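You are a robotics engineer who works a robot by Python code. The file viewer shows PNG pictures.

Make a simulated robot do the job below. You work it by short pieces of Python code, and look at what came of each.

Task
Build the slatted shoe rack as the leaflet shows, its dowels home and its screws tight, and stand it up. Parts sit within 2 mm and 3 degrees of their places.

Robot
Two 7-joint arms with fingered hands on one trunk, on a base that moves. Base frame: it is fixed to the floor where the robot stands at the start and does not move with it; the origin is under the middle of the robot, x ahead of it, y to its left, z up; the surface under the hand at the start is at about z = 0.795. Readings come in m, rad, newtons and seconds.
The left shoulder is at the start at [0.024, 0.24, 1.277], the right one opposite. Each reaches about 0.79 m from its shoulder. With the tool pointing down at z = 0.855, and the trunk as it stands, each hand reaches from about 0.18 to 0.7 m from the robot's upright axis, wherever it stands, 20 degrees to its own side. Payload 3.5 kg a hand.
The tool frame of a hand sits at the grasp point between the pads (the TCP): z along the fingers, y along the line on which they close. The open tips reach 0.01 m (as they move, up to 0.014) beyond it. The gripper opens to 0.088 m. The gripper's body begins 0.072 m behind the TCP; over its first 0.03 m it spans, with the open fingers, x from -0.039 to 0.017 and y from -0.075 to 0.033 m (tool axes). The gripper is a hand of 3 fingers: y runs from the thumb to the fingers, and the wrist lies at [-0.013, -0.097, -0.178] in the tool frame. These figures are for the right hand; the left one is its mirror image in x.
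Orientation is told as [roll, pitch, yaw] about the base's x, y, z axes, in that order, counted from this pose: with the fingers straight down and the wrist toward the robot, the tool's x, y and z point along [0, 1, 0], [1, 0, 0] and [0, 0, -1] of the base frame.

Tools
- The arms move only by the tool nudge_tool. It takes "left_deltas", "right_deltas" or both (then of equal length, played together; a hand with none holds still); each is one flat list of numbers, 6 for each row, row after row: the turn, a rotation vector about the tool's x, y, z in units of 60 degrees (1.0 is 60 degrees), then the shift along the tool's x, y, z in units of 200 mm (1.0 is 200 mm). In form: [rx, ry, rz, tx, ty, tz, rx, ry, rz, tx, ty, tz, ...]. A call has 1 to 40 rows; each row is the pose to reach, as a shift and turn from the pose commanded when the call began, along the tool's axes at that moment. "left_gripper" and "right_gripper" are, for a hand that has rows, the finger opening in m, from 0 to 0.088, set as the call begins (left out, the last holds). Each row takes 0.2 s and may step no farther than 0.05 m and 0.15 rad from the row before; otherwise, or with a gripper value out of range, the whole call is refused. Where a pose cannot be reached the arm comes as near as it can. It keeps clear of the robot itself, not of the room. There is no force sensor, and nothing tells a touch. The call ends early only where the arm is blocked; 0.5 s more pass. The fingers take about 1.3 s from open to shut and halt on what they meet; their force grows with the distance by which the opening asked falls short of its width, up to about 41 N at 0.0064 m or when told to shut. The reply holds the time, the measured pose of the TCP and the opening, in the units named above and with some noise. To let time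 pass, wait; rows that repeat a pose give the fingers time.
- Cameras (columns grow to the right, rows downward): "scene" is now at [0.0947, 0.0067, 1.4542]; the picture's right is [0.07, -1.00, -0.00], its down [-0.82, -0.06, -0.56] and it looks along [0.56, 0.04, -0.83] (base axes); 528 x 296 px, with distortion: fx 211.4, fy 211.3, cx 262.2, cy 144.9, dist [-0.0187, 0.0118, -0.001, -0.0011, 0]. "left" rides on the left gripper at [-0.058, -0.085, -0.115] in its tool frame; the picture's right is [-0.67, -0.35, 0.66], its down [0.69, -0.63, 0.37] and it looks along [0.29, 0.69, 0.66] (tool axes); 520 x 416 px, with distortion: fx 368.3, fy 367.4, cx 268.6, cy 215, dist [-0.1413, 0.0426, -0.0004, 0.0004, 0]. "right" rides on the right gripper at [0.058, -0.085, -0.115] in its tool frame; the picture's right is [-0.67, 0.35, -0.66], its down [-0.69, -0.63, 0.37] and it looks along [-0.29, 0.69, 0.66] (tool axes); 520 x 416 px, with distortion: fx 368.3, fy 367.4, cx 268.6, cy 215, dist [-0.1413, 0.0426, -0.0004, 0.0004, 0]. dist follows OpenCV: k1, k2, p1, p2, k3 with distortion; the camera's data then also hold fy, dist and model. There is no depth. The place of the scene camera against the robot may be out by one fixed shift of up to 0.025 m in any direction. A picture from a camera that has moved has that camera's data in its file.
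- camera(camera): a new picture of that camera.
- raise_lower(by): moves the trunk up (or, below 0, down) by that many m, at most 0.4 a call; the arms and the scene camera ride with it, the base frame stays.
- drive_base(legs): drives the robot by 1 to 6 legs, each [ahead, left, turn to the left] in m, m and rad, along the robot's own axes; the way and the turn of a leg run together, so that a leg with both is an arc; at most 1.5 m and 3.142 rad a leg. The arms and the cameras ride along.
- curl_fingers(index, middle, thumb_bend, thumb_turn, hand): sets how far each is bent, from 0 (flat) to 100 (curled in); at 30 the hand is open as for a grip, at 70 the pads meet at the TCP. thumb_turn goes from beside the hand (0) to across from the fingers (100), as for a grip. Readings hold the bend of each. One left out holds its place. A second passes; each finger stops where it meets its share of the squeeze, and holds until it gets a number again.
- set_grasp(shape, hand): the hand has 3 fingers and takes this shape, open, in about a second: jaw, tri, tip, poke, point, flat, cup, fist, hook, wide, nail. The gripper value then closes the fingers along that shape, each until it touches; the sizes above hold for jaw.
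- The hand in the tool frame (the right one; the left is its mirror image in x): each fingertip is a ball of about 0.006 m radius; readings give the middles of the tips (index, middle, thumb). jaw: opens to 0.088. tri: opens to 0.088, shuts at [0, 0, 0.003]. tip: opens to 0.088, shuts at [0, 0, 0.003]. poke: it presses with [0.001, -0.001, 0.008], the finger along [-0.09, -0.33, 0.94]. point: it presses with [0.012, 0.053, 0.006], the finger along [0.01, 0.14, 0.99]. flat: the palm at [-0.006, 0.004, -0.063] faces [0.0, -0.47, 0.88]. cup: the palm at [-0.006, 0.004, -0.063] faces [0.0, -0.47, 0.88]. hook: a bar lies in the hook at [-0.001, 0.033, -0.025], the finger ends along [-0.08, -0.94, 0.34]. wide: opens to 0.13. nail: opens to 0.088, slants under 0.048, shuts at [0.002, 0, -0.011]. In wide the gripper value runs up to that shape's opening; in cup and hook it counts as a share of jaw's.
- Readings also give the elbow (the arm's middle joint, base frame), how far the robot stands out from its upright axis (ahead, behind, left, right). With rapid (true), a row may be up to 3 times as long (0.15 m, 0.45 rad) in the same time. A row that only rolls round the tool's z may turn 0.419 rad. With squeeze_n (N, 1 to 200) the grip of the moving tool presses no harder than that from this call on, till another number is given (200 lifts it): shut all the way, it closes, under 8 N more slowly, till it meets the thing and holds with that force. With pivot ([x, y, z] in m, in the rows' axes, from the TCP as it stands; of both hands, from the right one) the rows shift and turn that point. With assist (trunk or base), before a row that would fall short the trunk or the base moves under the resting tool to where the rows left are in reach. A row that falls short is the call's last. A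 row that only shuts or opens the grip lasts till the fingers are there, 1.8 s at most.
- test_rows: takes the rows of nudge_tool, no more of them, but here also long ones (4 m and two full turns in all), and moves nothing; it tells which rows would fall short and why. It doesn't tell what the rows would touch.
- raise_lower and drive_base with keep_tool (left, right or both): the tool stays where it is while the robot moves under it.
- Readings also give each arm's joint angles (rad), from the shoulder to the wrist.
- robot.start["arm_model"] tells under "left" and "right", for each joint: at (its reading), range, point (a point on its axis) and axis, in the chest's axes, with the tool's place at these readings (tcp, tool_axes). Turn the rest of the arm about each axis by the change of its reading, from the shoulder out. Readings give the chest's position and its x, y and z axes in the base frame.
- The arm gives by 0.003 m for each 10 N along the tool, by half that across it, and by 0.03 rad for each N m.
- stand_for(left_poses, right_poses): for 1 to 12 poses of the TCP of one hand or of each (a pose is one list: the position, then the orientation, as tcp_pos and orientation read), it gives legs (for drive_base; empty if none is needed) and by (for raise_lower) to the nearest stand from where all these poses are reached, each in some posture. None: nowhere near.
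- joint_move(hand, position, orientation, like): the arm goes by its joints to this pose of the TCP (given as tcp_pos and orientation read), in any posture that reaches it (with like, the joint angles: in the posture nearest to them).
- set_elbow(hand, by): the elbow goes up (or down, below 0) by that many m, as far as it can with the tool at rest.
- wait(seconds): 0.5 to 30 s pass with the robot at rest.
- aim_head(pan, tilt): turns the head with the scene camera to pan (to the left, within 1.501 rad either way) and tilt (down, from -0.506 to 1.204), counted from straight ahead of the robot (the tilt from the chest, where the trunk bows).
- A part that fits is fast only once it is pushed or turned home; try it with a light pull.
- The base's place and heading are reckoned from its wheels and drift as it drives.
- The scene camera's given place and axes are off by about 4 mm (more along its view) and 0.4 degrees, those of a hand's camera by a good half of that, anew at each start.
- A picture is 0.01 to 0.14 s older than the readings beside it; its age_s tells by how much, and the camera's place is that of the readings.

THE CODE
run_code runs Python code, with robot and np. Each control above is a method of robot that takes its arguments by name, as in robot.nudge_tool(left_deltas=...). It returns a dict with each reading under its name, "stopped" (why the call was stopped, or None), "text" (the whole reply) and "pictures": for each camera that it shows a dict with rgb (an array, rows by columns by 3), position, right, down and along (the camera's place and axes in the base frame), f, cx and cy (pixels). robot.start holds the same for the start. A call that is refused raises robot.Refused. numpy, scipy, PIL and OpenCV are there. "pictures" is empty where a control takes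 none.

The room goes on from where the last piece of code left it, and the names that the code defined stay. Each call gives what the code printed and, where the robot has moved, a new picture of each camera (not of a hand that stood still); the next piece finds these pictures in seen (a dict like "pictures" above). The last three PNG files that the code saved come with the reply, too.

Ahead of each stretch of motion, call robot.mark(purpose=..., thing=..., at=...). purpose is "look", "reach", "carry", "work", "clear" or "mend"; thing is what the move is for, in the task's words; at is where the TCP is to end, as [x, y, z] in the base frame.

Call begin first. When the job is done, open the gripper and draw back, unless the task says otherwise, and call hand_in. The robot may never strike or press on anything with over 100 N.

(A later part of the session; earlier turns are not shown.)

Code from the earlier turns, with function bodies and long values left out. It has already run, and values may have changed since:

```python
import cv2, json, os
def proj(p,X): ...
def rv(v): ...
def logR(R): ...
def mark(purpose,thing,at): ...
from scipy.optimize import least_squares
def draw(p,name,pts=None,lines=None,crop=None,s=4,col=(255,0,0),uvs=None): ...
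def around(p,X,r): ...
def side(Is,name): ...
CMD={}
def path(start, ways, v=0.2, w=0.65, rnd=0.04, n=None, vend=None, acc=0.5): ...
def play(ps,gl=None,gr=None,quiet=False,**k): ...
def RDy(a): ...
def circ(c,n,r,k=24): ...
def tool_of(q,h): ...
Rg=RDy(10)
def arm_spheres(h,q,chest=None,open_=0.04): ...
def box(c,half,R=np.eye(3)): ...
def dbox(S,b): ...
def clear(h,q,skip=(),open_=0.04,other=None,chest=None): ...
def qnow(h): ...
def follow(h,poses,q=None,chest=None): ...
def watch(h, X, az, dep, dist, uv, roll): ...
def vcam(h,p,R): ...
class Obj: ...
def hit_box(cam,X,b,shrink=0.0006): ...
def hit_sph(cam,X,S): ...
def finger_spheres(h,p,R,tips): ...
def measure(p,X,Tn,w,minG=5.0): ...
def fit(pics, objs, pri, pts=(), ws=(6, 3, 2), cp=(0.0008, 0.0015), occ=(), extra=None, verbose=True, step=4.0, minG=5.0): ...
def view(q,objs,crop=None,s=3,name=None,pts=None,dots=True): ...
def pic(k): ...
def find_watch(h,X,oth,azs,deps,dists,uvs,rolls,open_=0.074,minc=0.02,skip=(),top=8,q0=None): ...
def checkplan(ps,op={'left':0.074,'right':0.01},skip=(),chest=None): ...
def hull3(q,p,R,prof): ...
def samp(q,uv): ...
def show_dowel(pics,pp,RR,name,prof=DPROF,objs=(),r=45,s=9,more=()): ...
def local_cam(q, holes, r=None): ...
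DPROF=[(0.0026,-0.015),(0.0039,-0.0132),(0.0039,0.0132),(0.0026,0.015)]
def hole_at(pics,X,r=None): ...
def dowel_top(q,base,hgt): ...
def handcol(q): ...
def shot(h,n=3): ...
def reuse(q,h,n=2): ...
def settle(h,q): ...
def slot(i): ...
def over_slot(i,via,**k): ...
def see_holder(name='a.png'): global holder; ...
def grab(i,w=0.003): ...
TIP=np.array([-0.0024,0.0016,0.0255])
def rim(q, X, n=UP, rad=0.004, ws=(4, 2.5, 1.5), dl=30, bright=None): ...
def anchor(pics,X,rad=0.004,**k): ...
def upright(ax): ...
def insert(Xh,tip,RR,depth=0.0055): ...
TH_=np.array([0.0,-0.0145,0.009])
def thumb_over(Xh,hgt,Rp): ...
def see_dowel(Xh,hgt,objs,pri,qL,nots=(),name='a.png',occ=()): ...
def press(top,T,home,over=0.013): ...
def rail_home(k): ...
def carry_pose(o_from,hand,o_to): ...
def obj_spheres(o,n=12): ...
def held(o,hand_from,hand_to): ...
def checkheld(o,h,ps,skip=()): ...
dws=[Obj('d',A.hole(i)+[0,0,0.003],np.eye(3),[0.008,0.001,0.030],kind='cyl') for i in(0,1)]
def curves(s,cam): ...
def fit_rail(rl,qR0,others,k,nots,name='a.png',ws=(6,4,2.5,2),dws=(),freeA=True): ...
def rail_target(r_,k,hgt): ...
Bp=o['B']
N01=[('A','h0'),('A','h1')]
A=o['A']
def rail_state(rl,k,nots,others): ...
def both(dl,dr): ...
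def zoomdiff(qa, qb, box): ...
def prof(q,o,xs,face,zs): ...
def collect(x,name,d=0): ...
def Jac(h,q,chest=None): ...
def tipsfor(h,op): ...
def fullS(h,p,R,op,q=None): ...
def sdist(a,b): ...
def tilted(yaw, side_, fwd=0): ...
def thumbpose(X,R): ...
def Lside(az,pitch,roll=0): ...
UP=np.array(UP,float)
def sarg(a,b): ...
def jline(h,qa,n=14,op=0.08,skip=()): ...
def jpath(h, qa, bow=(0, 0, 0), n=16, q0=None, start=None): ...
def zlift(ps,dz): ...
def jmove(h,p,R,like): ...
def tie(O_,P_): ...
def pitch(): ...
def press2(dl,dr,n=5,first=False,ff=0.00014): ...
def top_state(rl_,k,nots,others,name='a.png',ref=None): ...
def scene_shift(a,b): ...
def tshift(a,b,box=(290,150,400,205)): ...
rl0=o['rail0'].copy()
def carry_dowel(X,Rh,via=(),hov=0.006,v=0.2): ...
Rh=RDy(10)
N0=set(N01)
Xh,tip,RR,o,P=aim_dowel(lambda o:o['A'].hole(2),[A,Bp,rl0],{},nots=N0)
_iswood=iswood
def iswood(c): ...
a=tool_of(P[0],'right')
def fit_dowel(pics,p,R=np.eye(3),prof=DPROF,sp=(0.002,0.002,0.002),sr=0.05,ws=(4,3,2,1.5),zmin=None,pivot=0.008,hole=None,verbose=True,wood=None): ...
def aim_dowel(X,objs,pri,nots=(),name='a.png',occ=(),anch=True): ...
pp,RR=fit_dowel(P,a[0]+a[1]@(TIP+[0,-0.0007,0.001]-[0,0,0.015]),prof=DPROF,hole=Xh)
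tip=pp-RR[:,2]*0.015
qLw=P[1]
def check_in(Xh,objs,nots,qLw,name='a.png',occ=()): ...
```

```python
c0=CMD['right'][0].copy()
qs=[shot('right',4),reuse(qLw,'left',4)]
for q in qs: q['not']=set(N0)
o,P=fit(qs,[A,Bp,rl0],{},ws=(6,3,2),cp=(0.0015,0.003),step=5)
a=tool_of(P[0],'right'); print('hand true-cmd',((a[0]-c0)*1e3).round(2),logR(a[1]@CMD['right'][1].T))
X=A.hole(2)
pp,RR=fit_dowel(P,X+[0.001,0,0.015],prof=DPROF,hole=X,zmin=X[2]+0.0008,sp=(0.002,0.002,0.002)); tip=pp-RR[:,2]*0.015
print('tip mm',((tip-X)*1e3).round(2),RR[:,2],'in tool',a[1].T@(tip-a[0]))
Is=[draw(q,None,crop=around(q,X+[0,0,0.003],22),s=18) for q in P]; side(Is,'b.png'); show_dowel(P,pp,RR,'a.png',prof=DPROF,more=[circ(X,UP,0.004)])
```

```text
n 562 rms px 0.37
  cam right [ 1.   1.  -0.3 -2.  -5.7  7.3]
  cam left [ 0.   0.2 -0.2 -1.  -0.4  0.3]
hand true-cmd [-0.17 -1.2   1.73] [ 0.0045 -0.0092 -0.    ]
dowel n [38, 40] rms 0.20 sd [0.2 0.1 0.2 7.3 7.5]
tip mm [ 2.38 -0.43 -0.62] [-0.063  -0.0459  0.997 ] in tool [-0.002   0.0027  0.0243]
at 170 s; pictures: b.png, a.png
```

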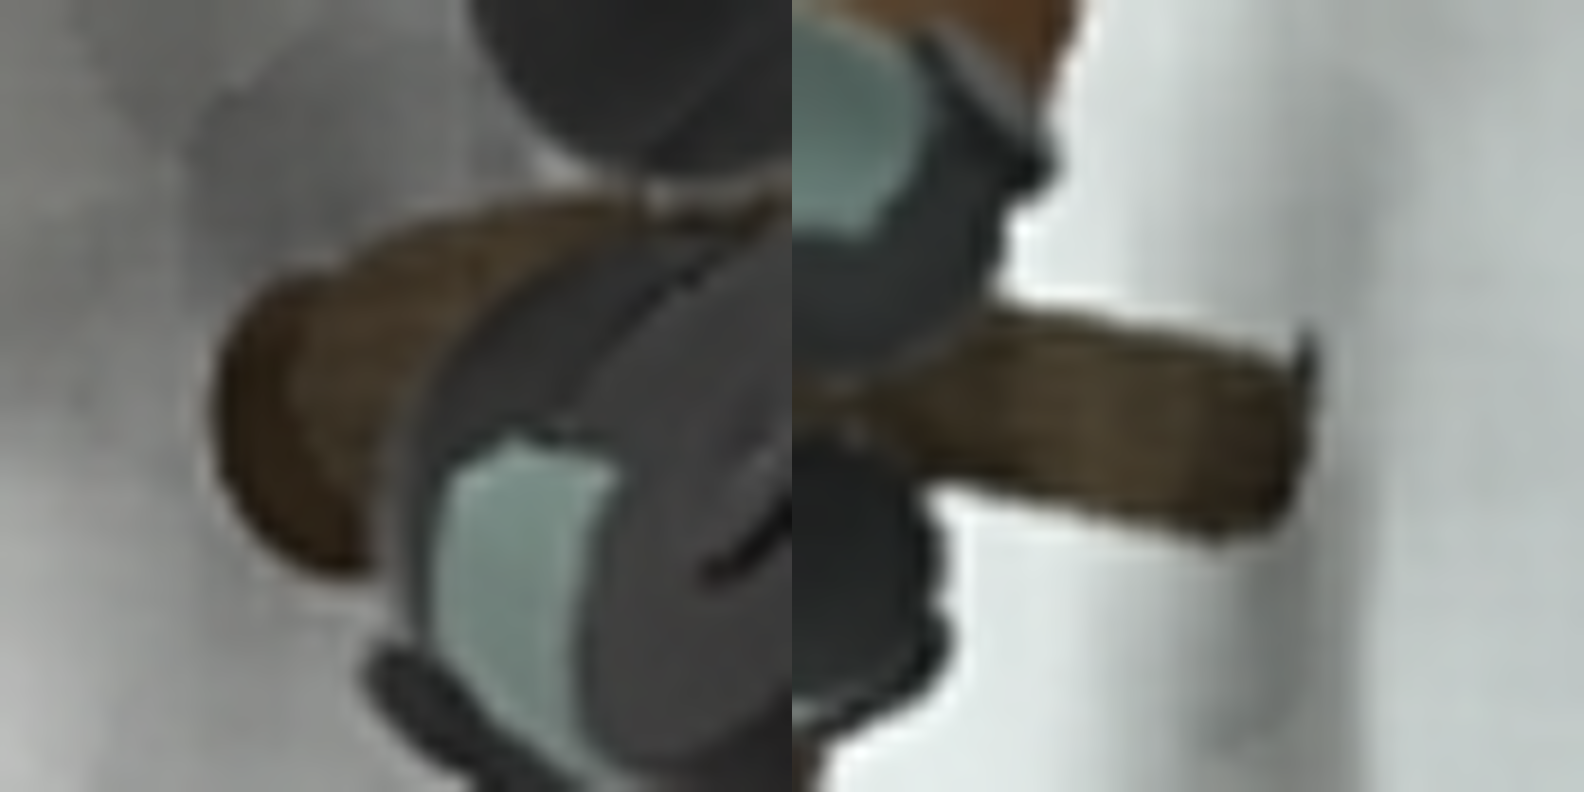

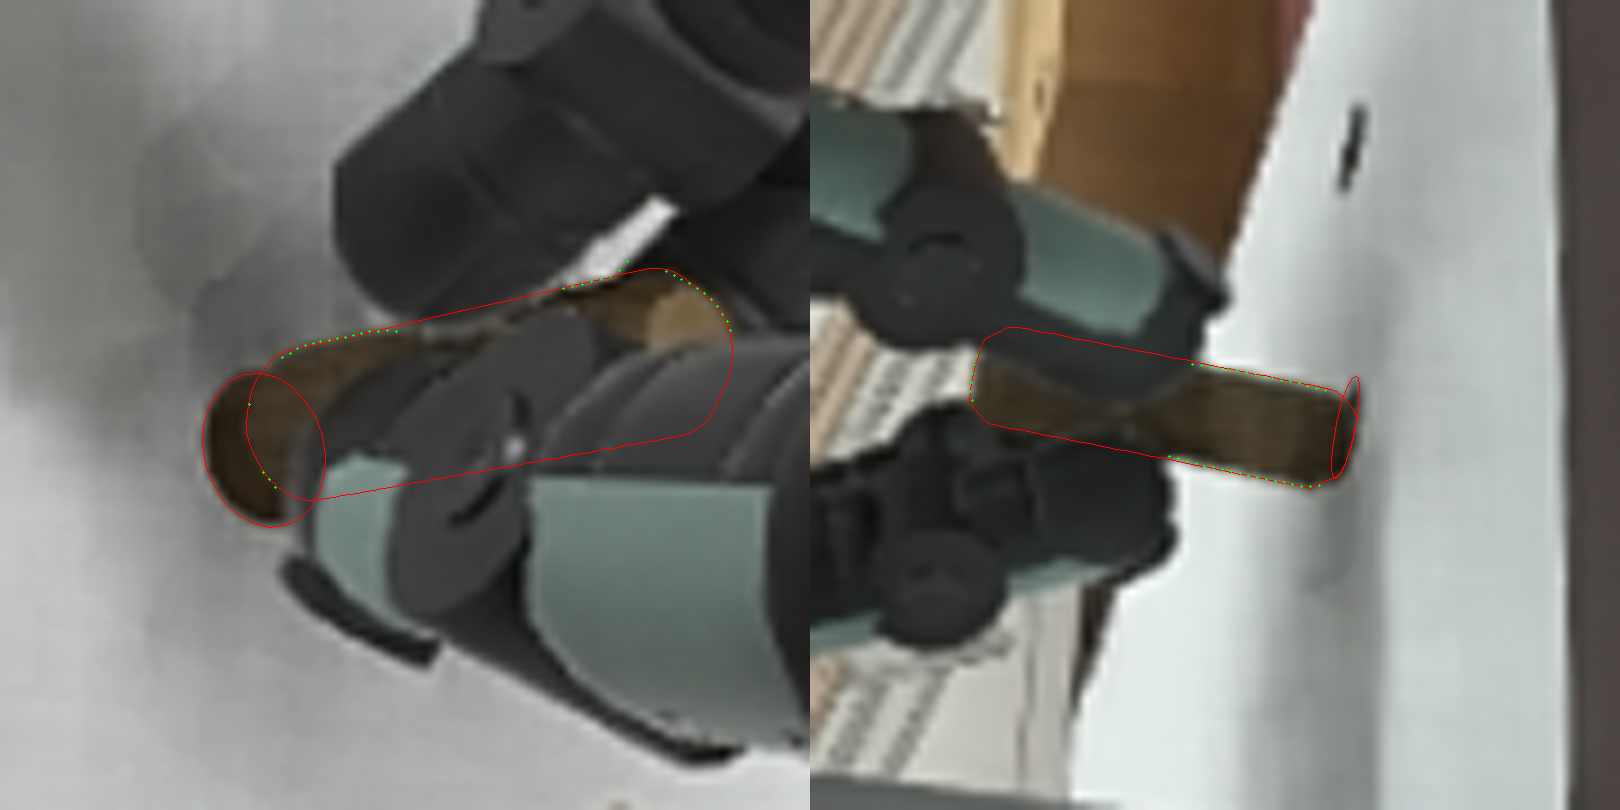

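```python
settle('right',P[0]); p0,R0=CMD['right']; Q=upright(RR[:,2]); d=(X-tip)*[1,1,0]
mark('mend','dowel',p0+d)
p1=X+[0,0,0.0025]+Q@(p0-tip)
play({'right':[(p0+[0,0,0.002],R0),(p0+[0,0,0.0045],R0),((p0+[0,0,0.0045]+p1)/2,rv(logR(Q)/2)@R0),(p1,Q@R0)]})
def aim2(X,objs,nots,qLw,name='a.png',occ=(),init=None):
    qs=[shot('right',3),reuse(qLw,'left',3)]
    for q in qs: q['not']=set(nots)
    qs[1]['cp']=(0.0007,0.0015)
    o,P=fit(qs,objs,{},ws=(6,3,2),cp=(0.0015,0.003),step=5,verbose=False,occ=occ)
    Xh,P=anchor(P,X); a=settle('right',P[0])
    pp,RR=fit_dowel(P,a[0]+a[1]@((init if init is not None else TIP)-[0,0,0.015]),prof=DPROF,hole=Xh); tip=pp-RR[:,2]*0.015
    print('to hole mm',((Xh-tip)*1e3).round(2),'axis',RR[:,2],'tip in tool',a[1].T@(tip-a[0]))
    show_dowel(P,pp,RR,name,prof=DPROF,more=[circ(Xh,UP,0.004)]); return Xh,tip,RR,o,P
Xh,tip,RR,o,P=aim2(X,[A,Bp,rl0],N0,qLw,init=np.array([-0.002,0.002,0.0245]))
```

```text
right true-cmd mm [-0.2 -1.2  1.7] mrad [ 4.5 -9.2 -0. ]
right n 4 at [0.4823 0.3057 0.84  ] err mm [1.2 4.3 1. ] rot [ 0.001 -0.008  0.003] grip 0.0002 q [ 0.64  0.18 -1.11  1.54  0.57 -1.68  1.59]
["right joints allow a turn about the tool's z of: [0.698, -2.443]"]
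hole [0.4835 0.2973 0.812 ] moved [ 0.5 -0.4 -0.4] [0.0002, 0.0002] [np.int64(31), np.int64(21)]
right true-cmd mm [0.  0.5 0.5] mrad [ 8.5 -3.9  6.8]
dowel n [47, 46] rms 0.28 sd [0.1 0.1 0.1 5.9 5.9]
to hole mm [ 0.99 -0.5  -3.05] axis [0.0334 0.0224 0.9992] tip in tool [-0.0024  0.0022  0.0247]
at 171 s; pictures: scene, right, a.png
```

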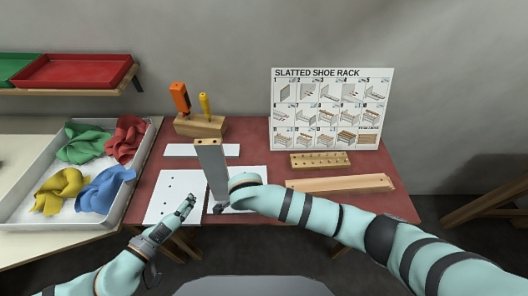

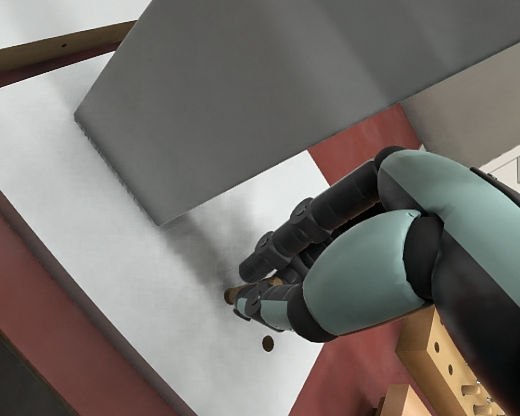

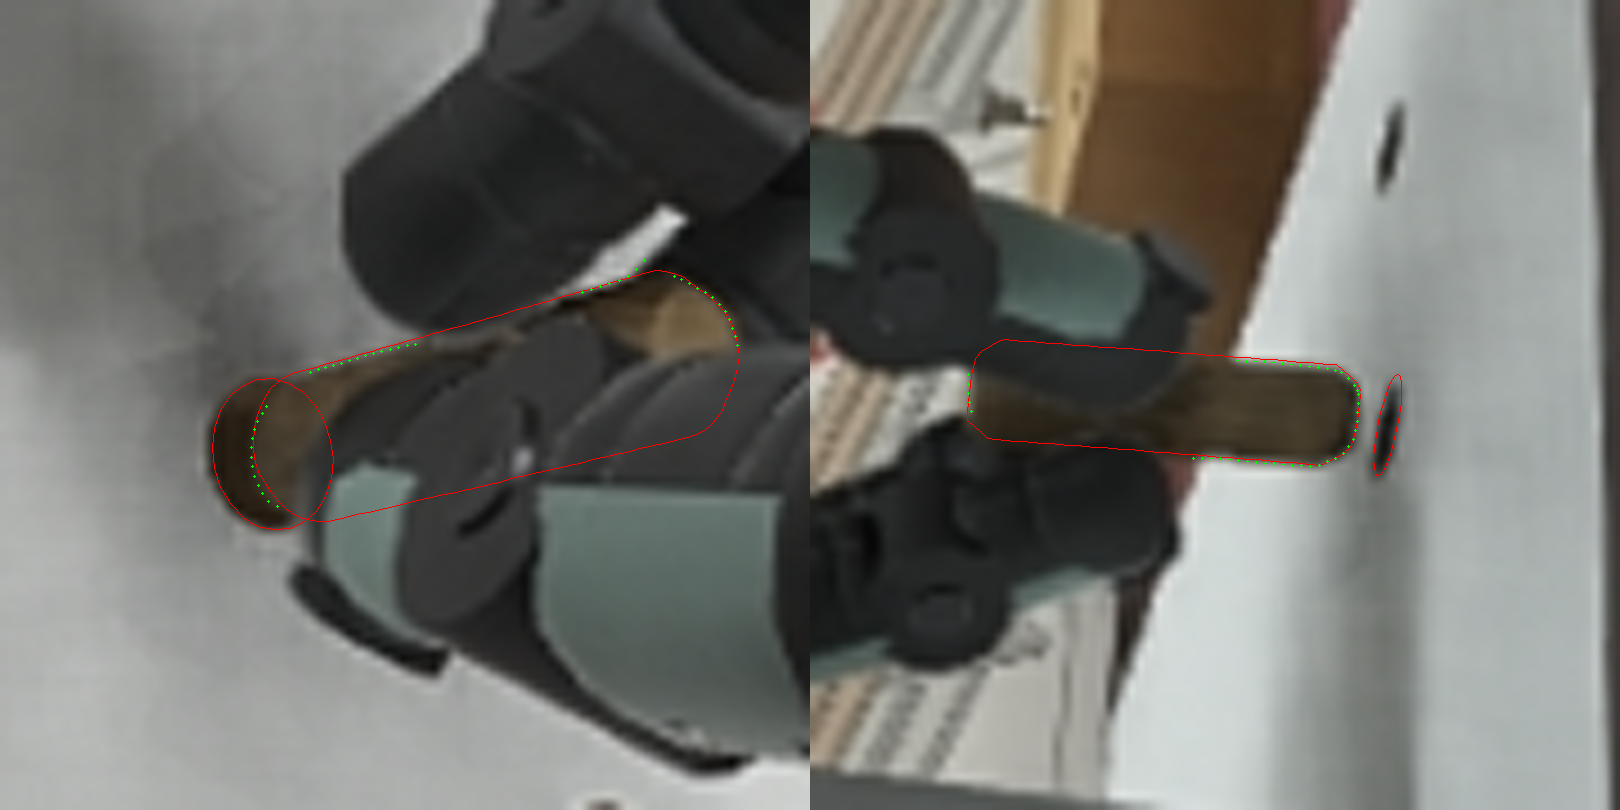

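```python
qs=[shot('right',4),reuse(qLw,'left',4)]
for q in qs: q['not']=set(N0)
o,P=fit(qs,[A,Bp,rl0],{},ws=(6,3,2),cp=(0.0015,0.003),step=5); a=settle('right',P[0])
pp,RR=fit_dowel(P,a[0]+a[1]@(np.array([-0.0024,0.0022,0.0247])-[0,0,0.015]),prof=DPROF,hole=X); tip=pp-RR[:,2]*0.015
print('to hole mm',((X-tip)*1e3).round(2),'axis',RR[:,2],'tip in tool',a[1].T@(tip-a[0]))
Is=[draw(q,None,lines=[circ(X,UP,0.004),circ(A.hole(3),UP,0.004),pp+hull3(q,pp,RR,DPROF)[0]@RR.T],uvs=q['uvs'],crop=around(q,X+[0,-0.012,0.002],38),s=12) for q in P]; side(Is,'b.png')
```

```text
n 569 rms px 0.36
  cam right [  1.4   1.6   0.3   3.5 -10.    1.2]
  cam left [-0.2  0.1 -0.1 -1.3 -0.4  0.7]
right true-cmd mm [0.1 0.1 0.1] mrad [ 8.3 -3.8  6.7]
dowel n [48, 46] rms 0.18 sd [0.1 0.1 0.1 5.7 5.4]
to hole mm [ 0.63 -0.14 -2.72] axis [0.0424 0.0257 0.9988] tip in tool [-0.0025  0.0019  0.0247]
at 171 s; pictures: b.png
```

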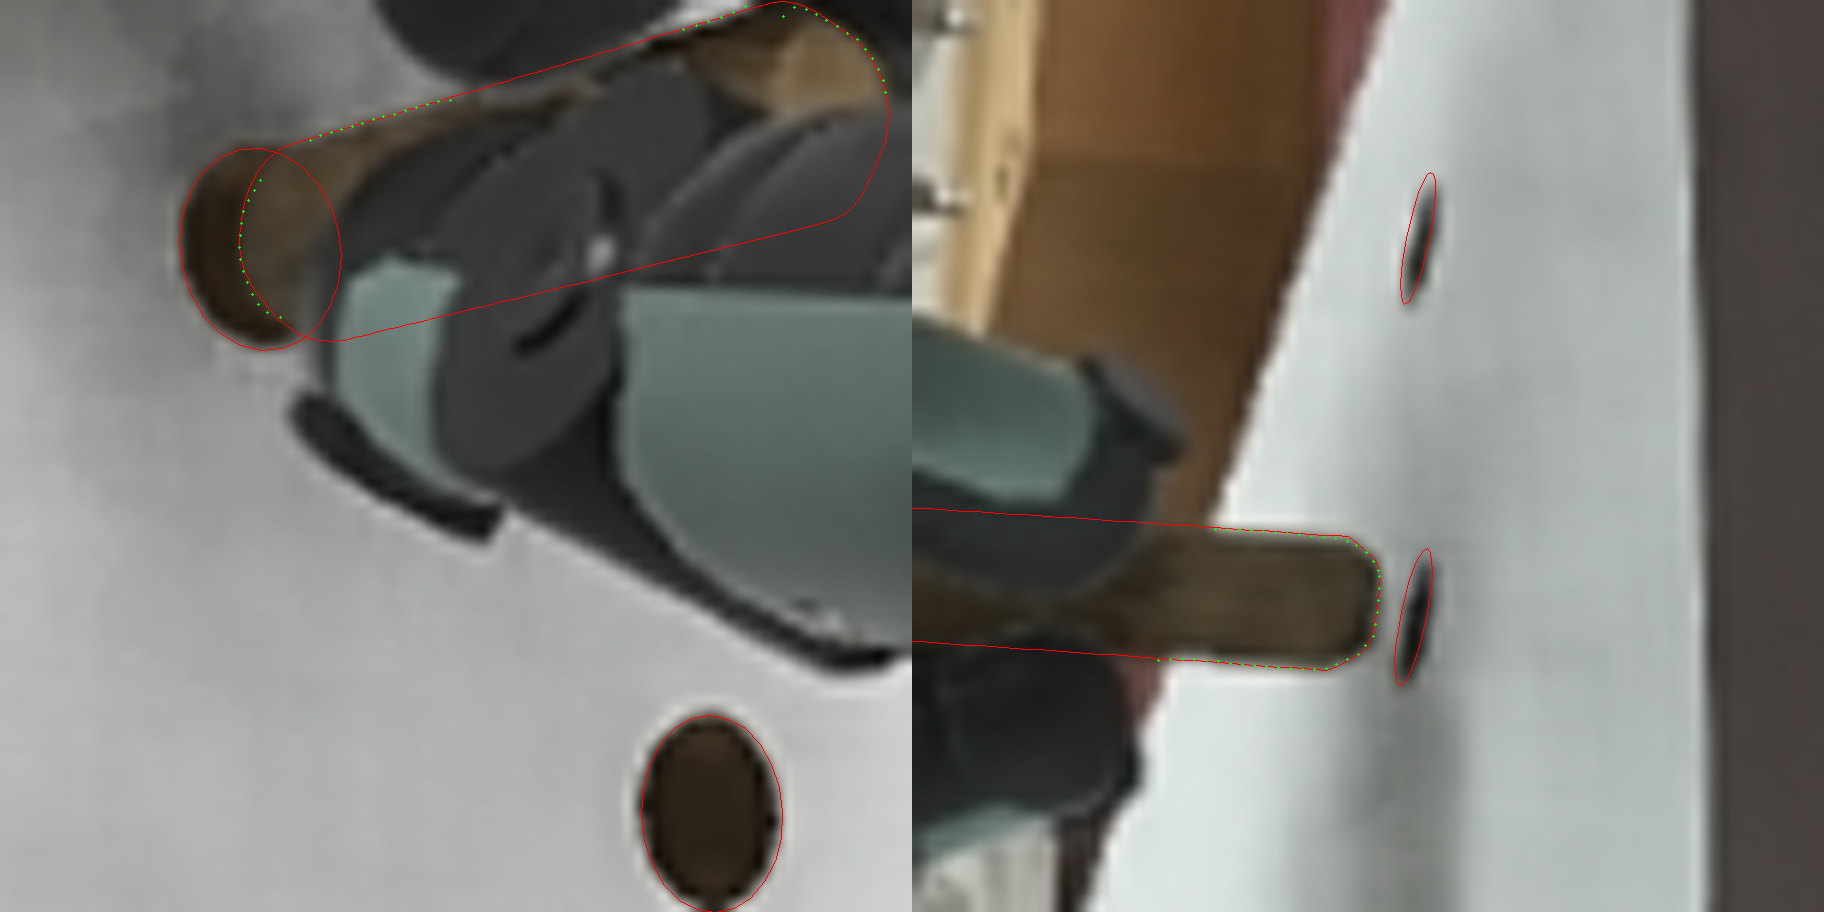

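```python
p0,R0=CMD['right']; d=np.array([0.0008,0,0]); mark('work','dowel',p0+d-[0,0,0.008])
play({'right':[(p0+d-[0,0,z],R0) for z in(0.0005,0.0015,0.003,0.0045,0.006,0.0075)]})
check_in(X,[A,Bp,rl0],N0,qLw)
```

```text
right n 6 at [0.4837 0.3046 0.8326] err mm [1.7 2.6 0.5] rot [ 0.001 -0.008  0.003] grip 0.0002 q [ 0.64  0.18 -1.12  1.52  0.56 -1.65  1.59]
["right joints allow a turn about the tool's z of: [0.698, -2.269]"]
dowel n [20, 24] rms 0.25 sd [ 0.4  0.3  0.5 20.7 28.3]
tip mm [-0.4  0.6 -2.6] [ 0.0322 -0.027   0.9991]
at 173 s; pictures: scene, right, a.png
```

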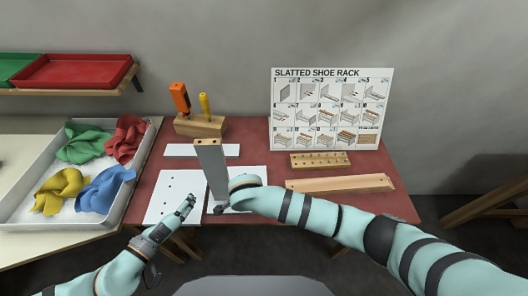

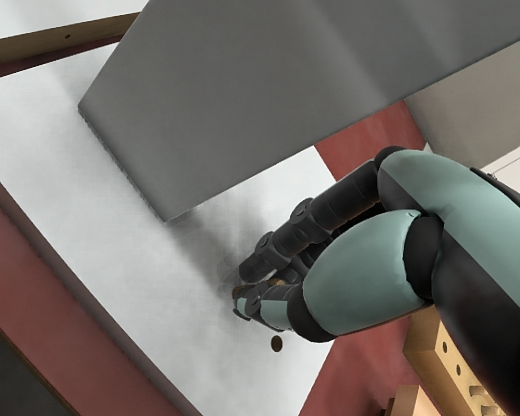

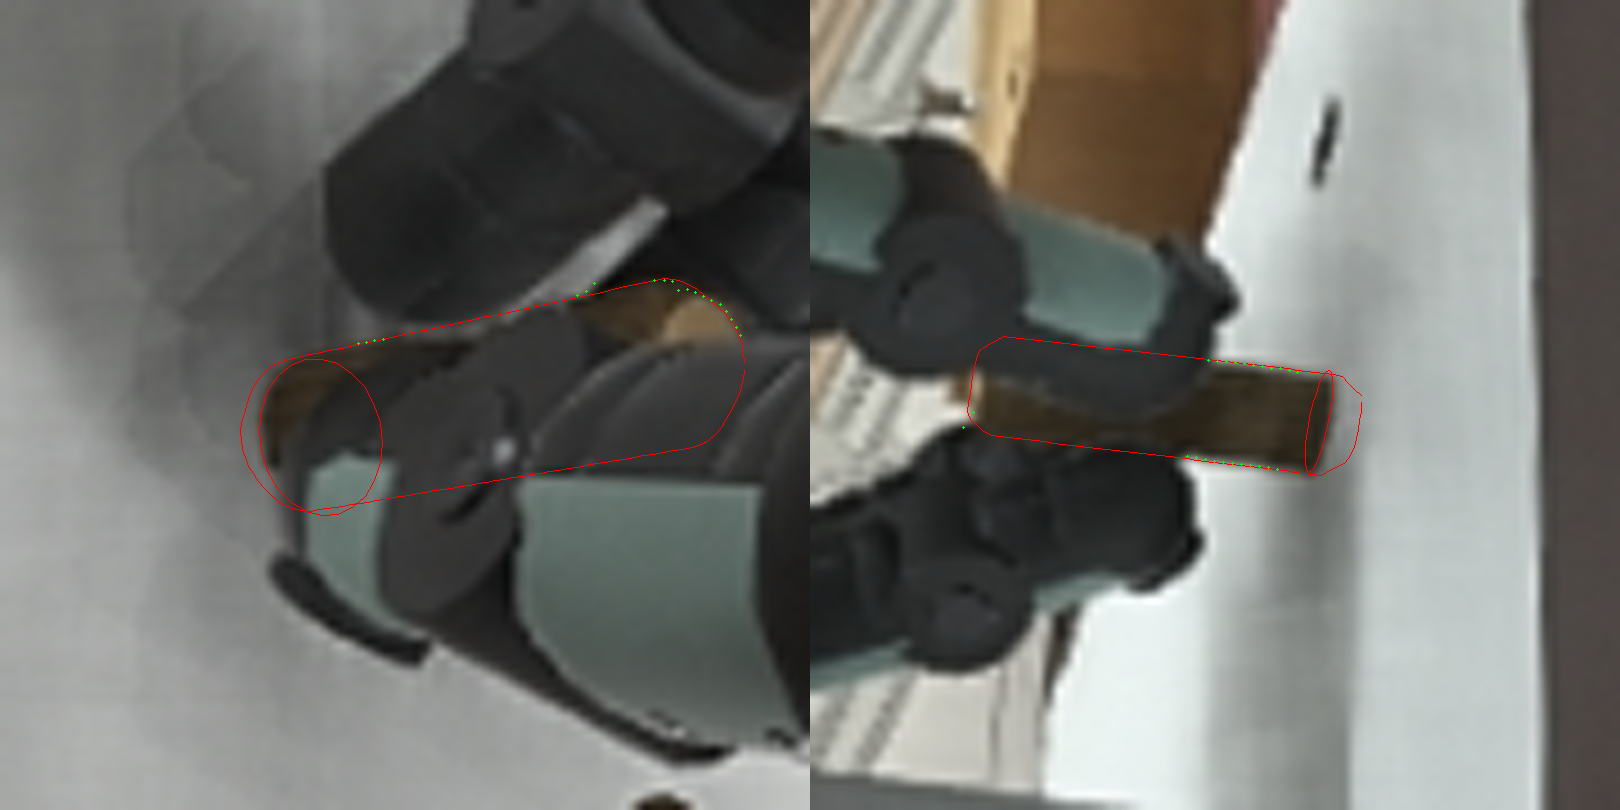

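```python
Rp=RDy(10); mark('work','dowel',X+[0,0,0.018]-Rp@TH_)
thumb_over(X,0.0265,Rp)
top,T,o,P=see_dowel(lambda o:o['A'].hole(2),0.027,[A,Bp,rl0],{},qLw,nots=N0)
```

```text
right n 6 at [0.4976 0.3038 0.8527] err mm [ 0.3  3.6 -0.1] rot [ 0.002 -0.009  0.003] grip 0.0132 q [ 0.65  0.24 -1.1   1.6   0.53 -1.56  1.6 ]
["right joints allow a turn about the tool's z of: [0.698, -1.047]"]
n 479 rms px 0.28
  cam right [ 0.9  2.4  1.6  0.2 -3.7 -0. ]
  cam left [ 0.3 -0.2  0.3 -1.6 -0.7  0.6]
right true-cmd mm [-0.1 -0.1 -0.4] mrad [ 5.7 -7.4  5.5]
dowel n [57, 48] rms 0.25 sd [ 0.3  0.2  0.2 16.7 25.7]
top mm [-0.1 -0.1 28.3] [-0.049   0.0198  0.9986]
thumb-top mm [ 0.1 -0.   2.6]
at 175 s; pictures: scene, right, a.png
```

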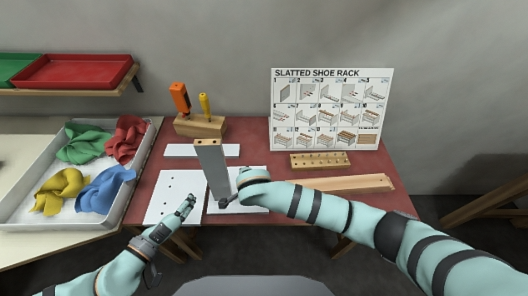

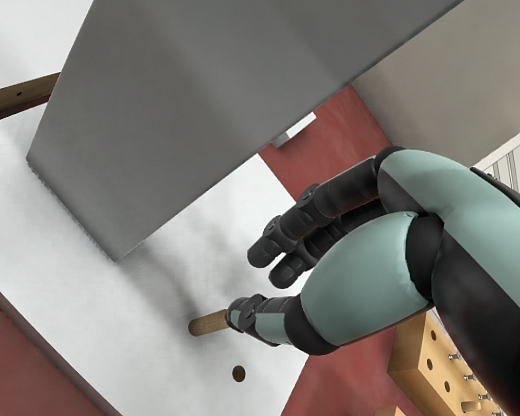

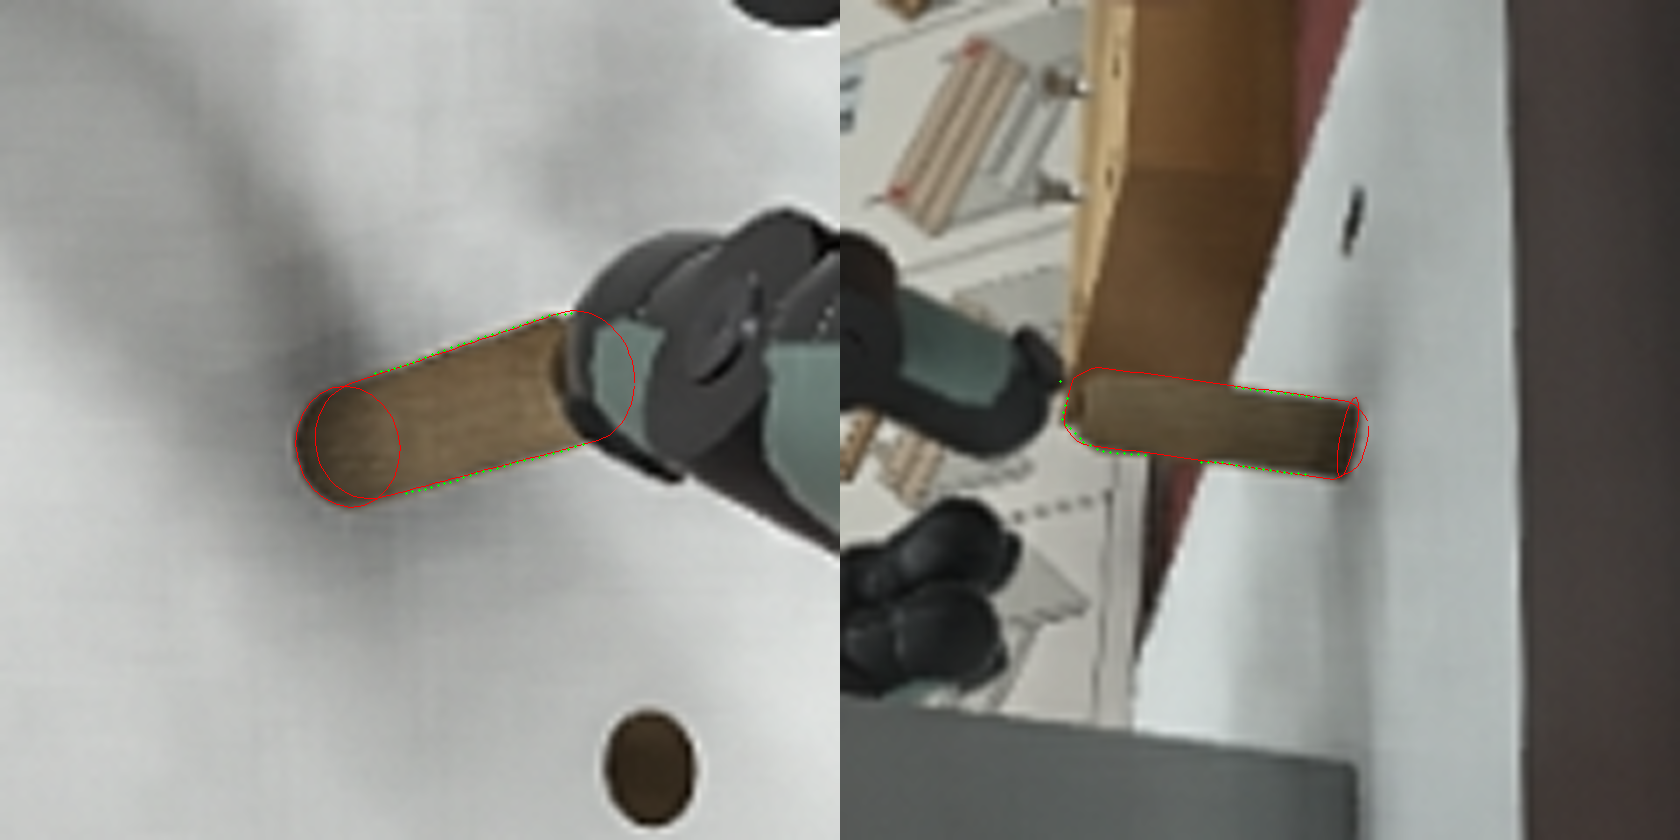

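```python
press(X+[0,0,top[2]-X[2]],T,X[2]+0.018)
top,T,o,P=see_dowel(lambda o:o['A'].hole(2),0.018,[A,Bp,rl0],{},qLw,nots=N0)
```

```text
["right joints allow a turn about the tool's z of: [0.698, -1.047]"]
gives mm [-0.6  4.  11.4] [-0.002, -0.0124, 0.0021]
["right joints allow a turn about the tool's z of: [0.698, -1.047]"]
n 476 rms px 0.29
  cam right [ 0.7  1.9  1.1  2.4 -4.1  2.2]
  cam left [ 0.4 -0.6 -0.3 -2.7 -6.  -6.7]
right true-cmd mm [ 0.3 -0.3 -0.9] mrad [ 5.4 -8.2  5.8]
dowel n [44, 29] rms 0.19 sd [ 0.3  0.2  0.5 24.8 37.9]
top mm [ 0.6 -0.4 16.8] [-0.0247  0.0083  0.9997]
thumb-top mm [-0.7 -0.6 15.2]
at 179 s; pictures: scene, a.png
```

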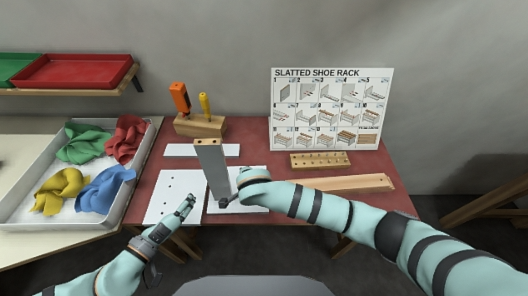

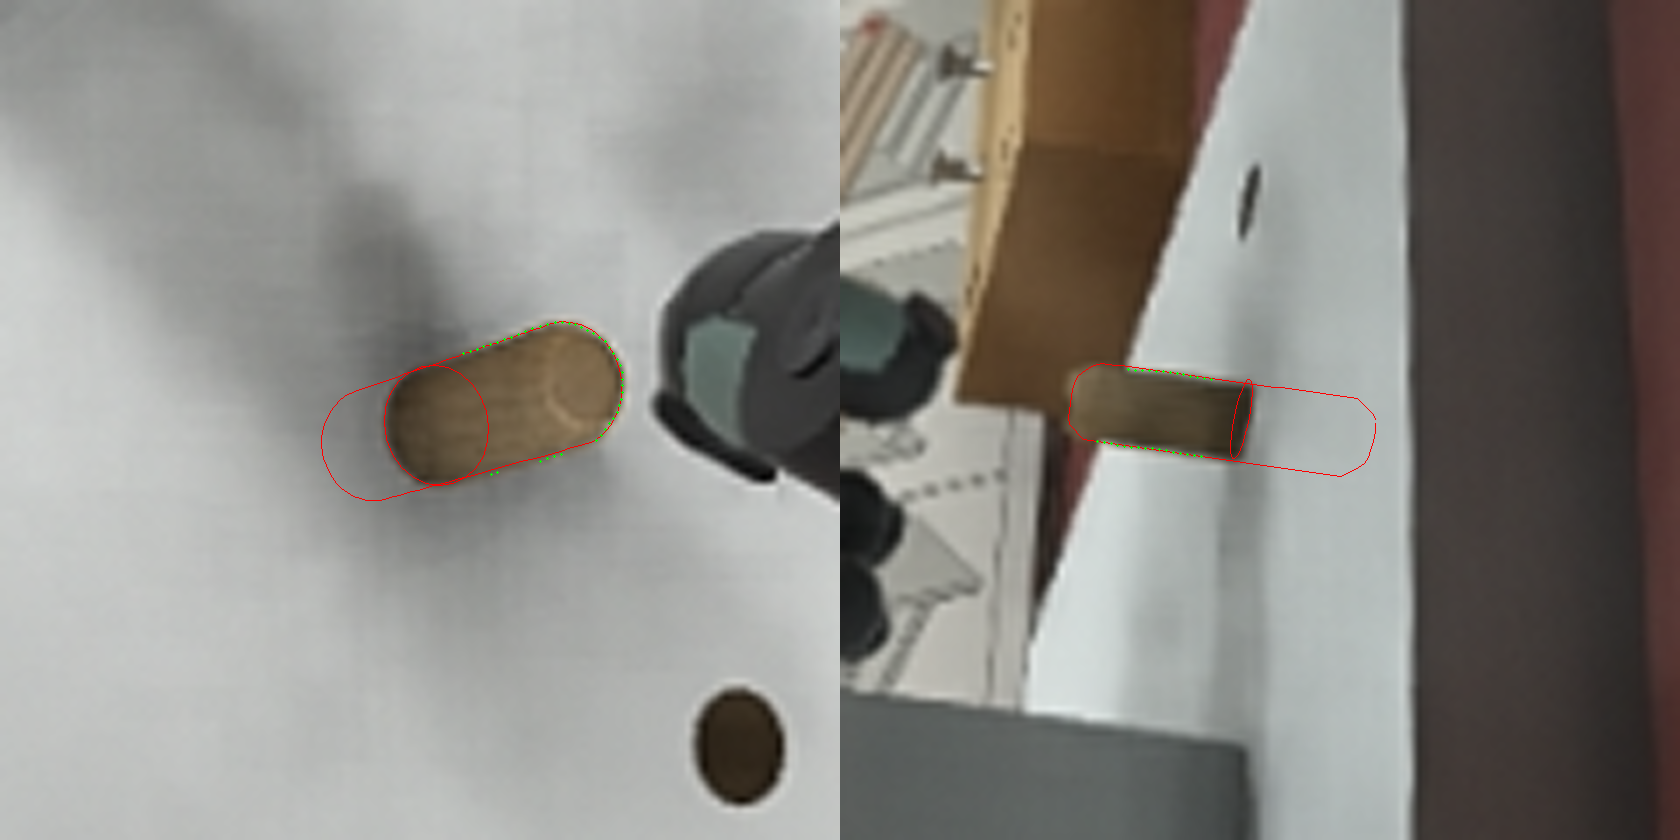

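```python
def dobj(X,h=0.018,name='d'): return Obj(name,X+[0,0,h-0.015],np.eye(3),np.array([0.008,0.008,0.03]),[],kind='cyl')
print(dws[0].kind if len(dws) else None, dws)
p0=CMD['right'][0]
ps=over_slot(2,[(p0+[0.015,-0.02,0.04],Rg)],v=0.22)
play(ps); q=see_holder()
```

```text
cyl [d p [0.4808 0.3899 0.8151] z-axis [0. 0. 1.] x-axis [1. 0. 0.] dim [ 8.  1. 30.], d p [0.4818 0.3579 0.8151] z-axis [0. 0. 1.] x-axis [1. 0. 0.] dim [ 8.  1. 30.]]
right ik err 0.0002 max dq [0.01 0.1  0.04 0.07 0.06 0.13 0.11] end [ 0.68  0.74 -0.96  1.48  0.79 -1.    1.07] [(30, 'ra'), (42, 'ra'), (45, 'ra'), (41, 'sl'), (34, 'sl'), (28, 'ho'), (23, 'ho'), (17, 'ho'), (8, 'ho')]
every row is in reach
right n 9 at [0.6049 0.0768 0.8556] err mm [-0.3  2.5  1.6] rot [ 0.004 -0.01   0.003] grip 0.0136 q [ 0.67  0.73 -0.94  1.5   0.78 -1.02  1.07]
["right joints allow a turn about the tool's z of: [2.094, -0.524]"]
n 122 rms px 0.17
  holder p [0.6247 0.0428 0.808 ] z-axis [0. 0. 1.] x-axis [0.9981 0.0624 0.    ] dim [ 60.1 209.9  27. ] | d [ 0.2 -0.8  0.   0.   0.  -0.2] sd [0.2 1.  0.  0.  0.  2.  0.  0.  0. ]
  cam right [-1.1  0.4  1.4 -2.5 -1.4 -2.2]
right true-cmd mm [-0.3  0.5  0.2] mrad [ 1.9 -6.3  4.5]
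at 181 s; pictures: scene, right, a.png
```

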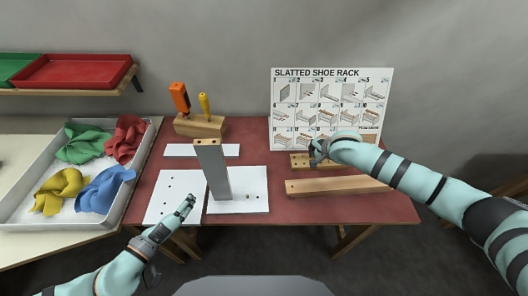

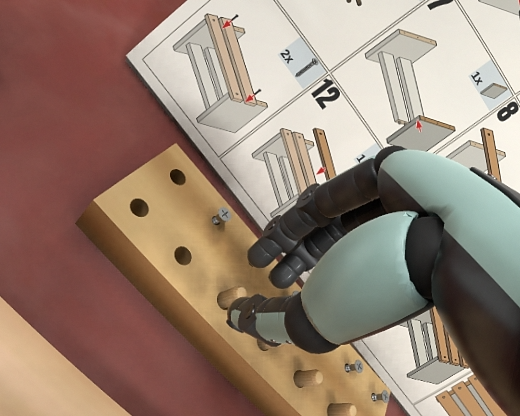

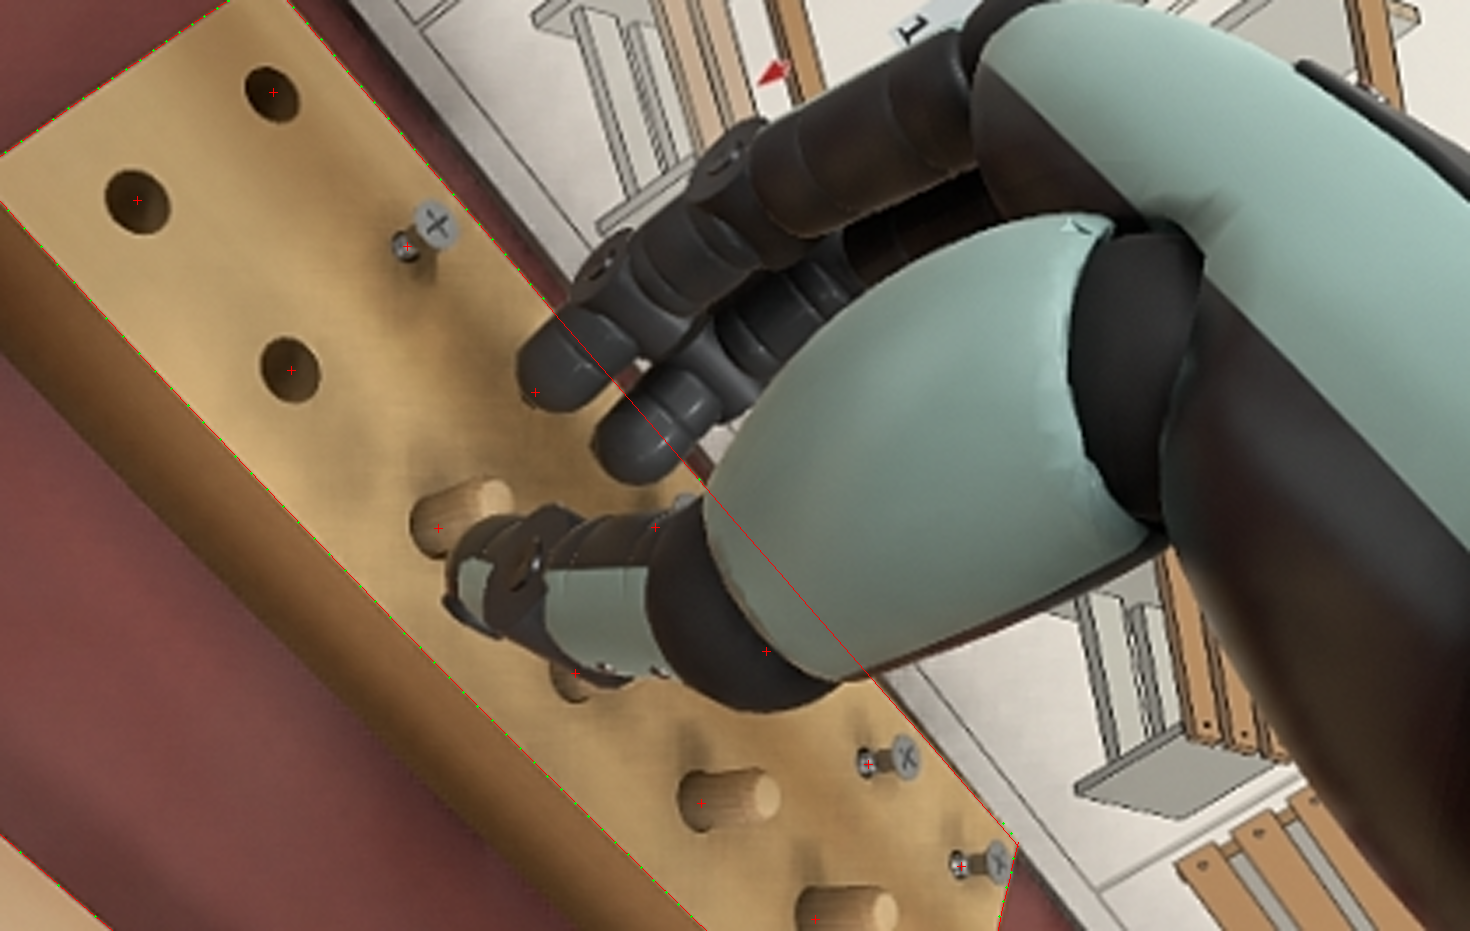

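```python
grab(2)
X=A.hole(3); ps=carry_dowel(X,Rh,hov=0.005); play(ps)
d2=Obj('d',A.hole(2)+[0,0,0.003],np.eye(3),dws[0].dim,[],kind='cyl')
def aim3(X,objs,nots,qLw,name='a.png',occ=(),init=None,pri={}):
    qs=[shot('right',4),reuse(qLw,'left',4) if qLw is not None else shot('left',4)]
    for q in qs: q['not']=set(nots)
    o,P=fit(qs,objs,pri,ws=(8,5,3,2),cp=(0.0015,0.003),step=5,occ=occ); a=settle('right',P[0])
    Xh=X(o) if callable(X) else X
    pp,RR=fit_dowel(P,a[0]+a[1]@((init if init is not None else TIP+[0,-0.0005,0.001])-[0,0,0.015]),prof=DPROF,hole=Xh); tip=pp-RR[:,2]*0.015
    print('to hole mm',((Xh-tip)*1e3).round(2),'axis',RR[:,2],'tip in tool',a[1].T@(tip-a[0]))
    Is=[draw(q,None,lines=[circ(Xh,UP,0.004),pp+hull3(q,pp,RR,DPROF)[0]@RR.T],uvs=q['uvs'],crop=around(q,Xh+[0,0,0.012],40),s=11) for q in P]; side(Is,name)
    return Xh,tip,RR,o,P
N2=N0|{('A','h2')}; print(N01)
Xh,tip,RR,o,P=aim3(X,[A,Bp,rl0],N2,qLw,occ=[d2])
```

```text
["right joints allow a turn about the tool's z of: [1.92, -0.349]"]
right n 1 at [0.6079 0.0739 0.8344] err mm [2.5 0.5 2.4] rot [ 0.004 -0.01   0.003] grip 0.004 q [ 0.66  0.71 -0.97  1.43  0.74 -0.94  1.05]
["right joints allow a turn about the tool's z of: [1.92, -0.349]"]
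[[0.0045, 0.0071, 0.0035], [-0.0087, 0.0079, 0.0029], [0.0004, -0.0076, 0.0019]]
right n 14 at [0.4848 0.2698 0.842 ] err mm [ 2.6  2.1 -0.8] rot [ 0.002 -0.011  0.003] grip 0.0023 q [ 0.58  0.33 -1.1   1.69  0.5  -1.54  1.58]
["right joints allow a turn about the tool's z of: [0.873, -1.047]"]
[('A', 'h0'), ('A', 'h1')]
n 544 rms px 0.30
  cam right [ 0.8  0.9  1.7  3.2 -1.9  0.4]
  cam left [ 0.6 -0.8 -0.2 -3.2 -5.6 -6.6]
right true-cmd mm [ 2.6 -0.7 -1. ] mrad [  5.1 -10.5   6.4]
dowel n [49, 24] rms 0.25 sd [0.2 0.2 0.1 8.9 6.7]
to hole mm [-1.19 -0.59 -2.37] axis [ 0.0816 -0.0589  0.9949] tip in tool [-0.0009  0.0002  0.0271]
at 186 s; pictures: scene, right, a.png
```

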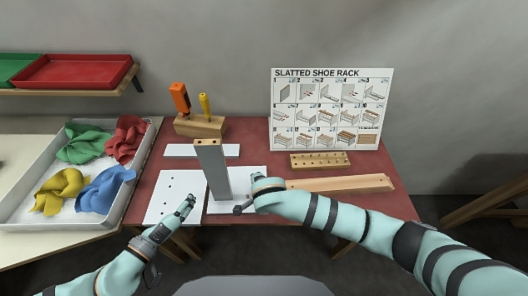

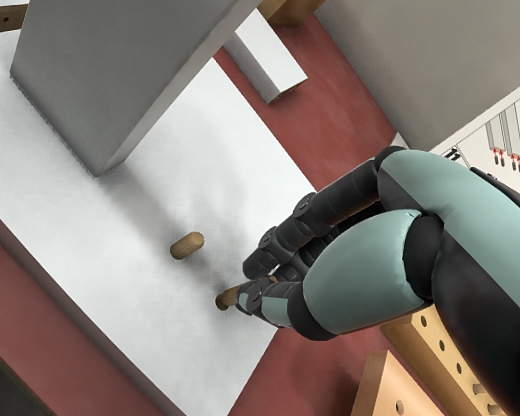

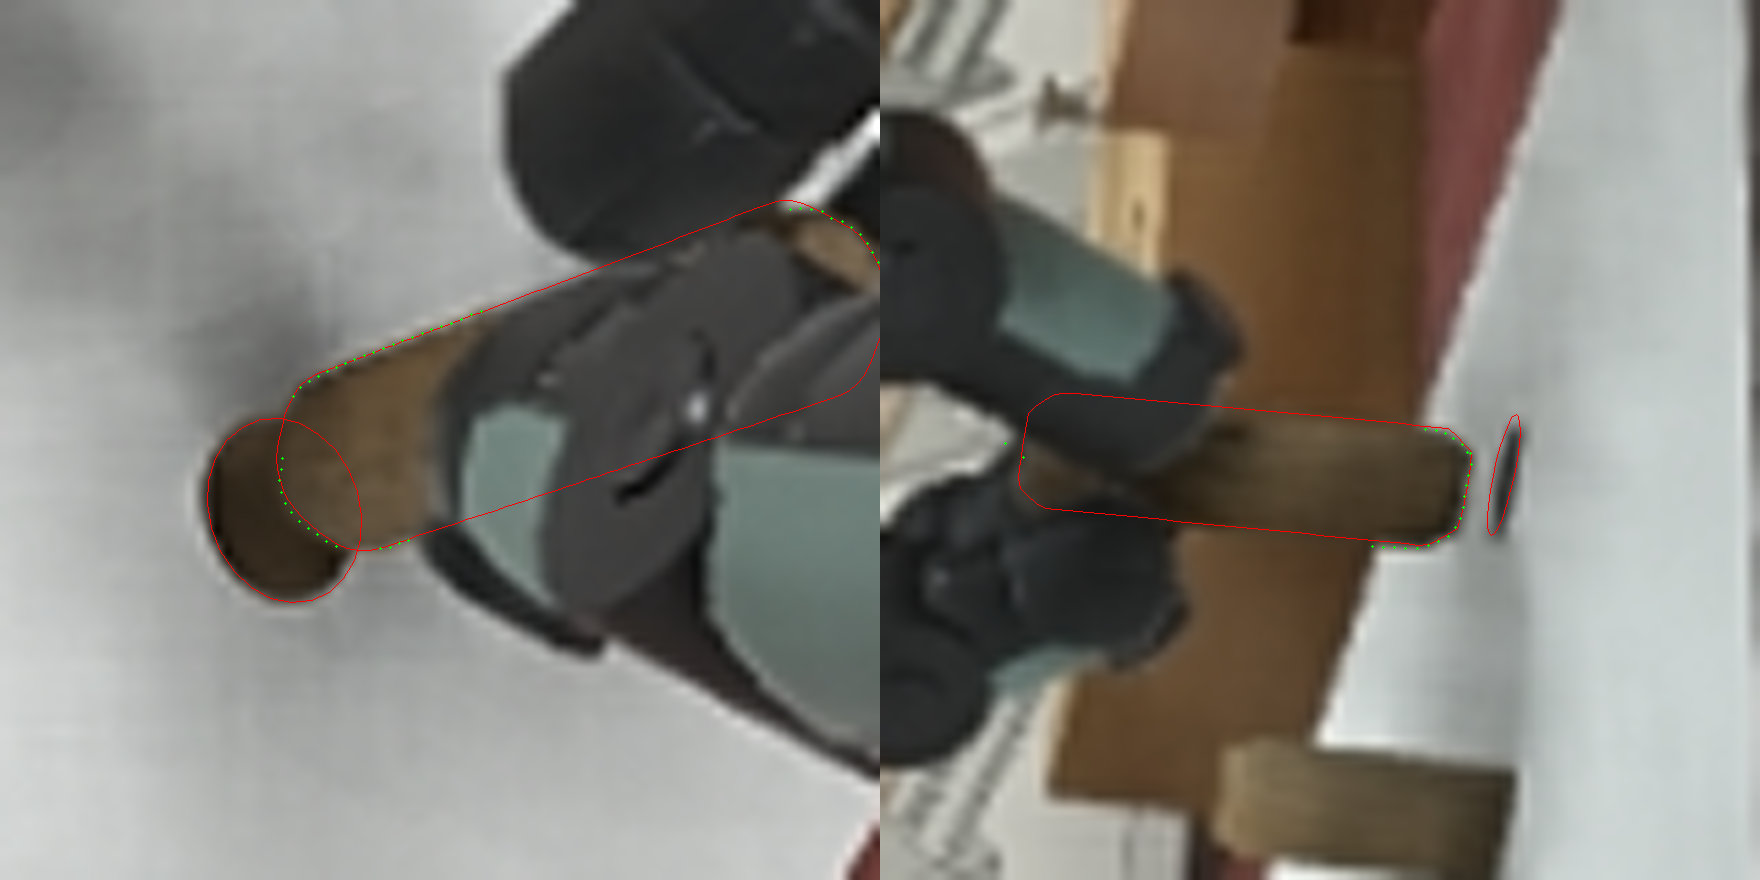

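```python
def straighten(Xh,tip,RR,h=0.002,frac=1.0):
    p0,R0=CMD['right']; Q=rv(frac*logR(upright(RR[:,2]))); p1=Xh+[0,0,h]+Q@(p0-tip); mark('work','dowel',p1-[0,0,h+0.004])
    play({'right':path((p0,R0),[(p1,Q@R0)],n=3)},quiet=True)
def lower(Xh,tip,depth=0.0048):
    p0,R0=CMD['right']; d=(Xh-tip)*[1,1,0]; g=tip[2]-Xh[2]; zs=np.arange(g+depth,0.0006,-0.0015)[::-1]
    mark('work','dowel',p0+d-[0,0,g+depth])
    play({'right':[(p0+d,R0)]+[(p0+d-[0,0,z],R0) for z in zs]},quiet=True)
a=tool_of(P[0],'right'); ti=a[1].T@(tip-a[0])
straighten(Xh,tip,RR,0.0025,0.85)
Xh,tip,RR,o,P=aim3(X,[A,Bp,rl0],N2,qLw,occ=[d2],init=ti)
```

```text
["right joints allow a turn about the tool's z of: [0.698, -1.222]"]
n 546 rms px 0.30
  cam right [ 0.7  1.9  1.1  3.  -2.2  1.6]
  cam left [ 0.6 -0.6 -0.3 -3.3 -5.9 -7. ]
right true-cmd mm [-1.   0.2 -0. ] mrad [  4.3 -10.7   6.6]
dowel n [41, 15] rms 0.21 sd [0.2 0.2 0.2 9.5 9.2]
to hole mm [-0.58  0.57 -2.07] axis [-0.0677  0.0112  0.9976] tip in tool [-0.0019  0.0015  0.0277]
at 187 s; pictures: scene, right, a.png
```

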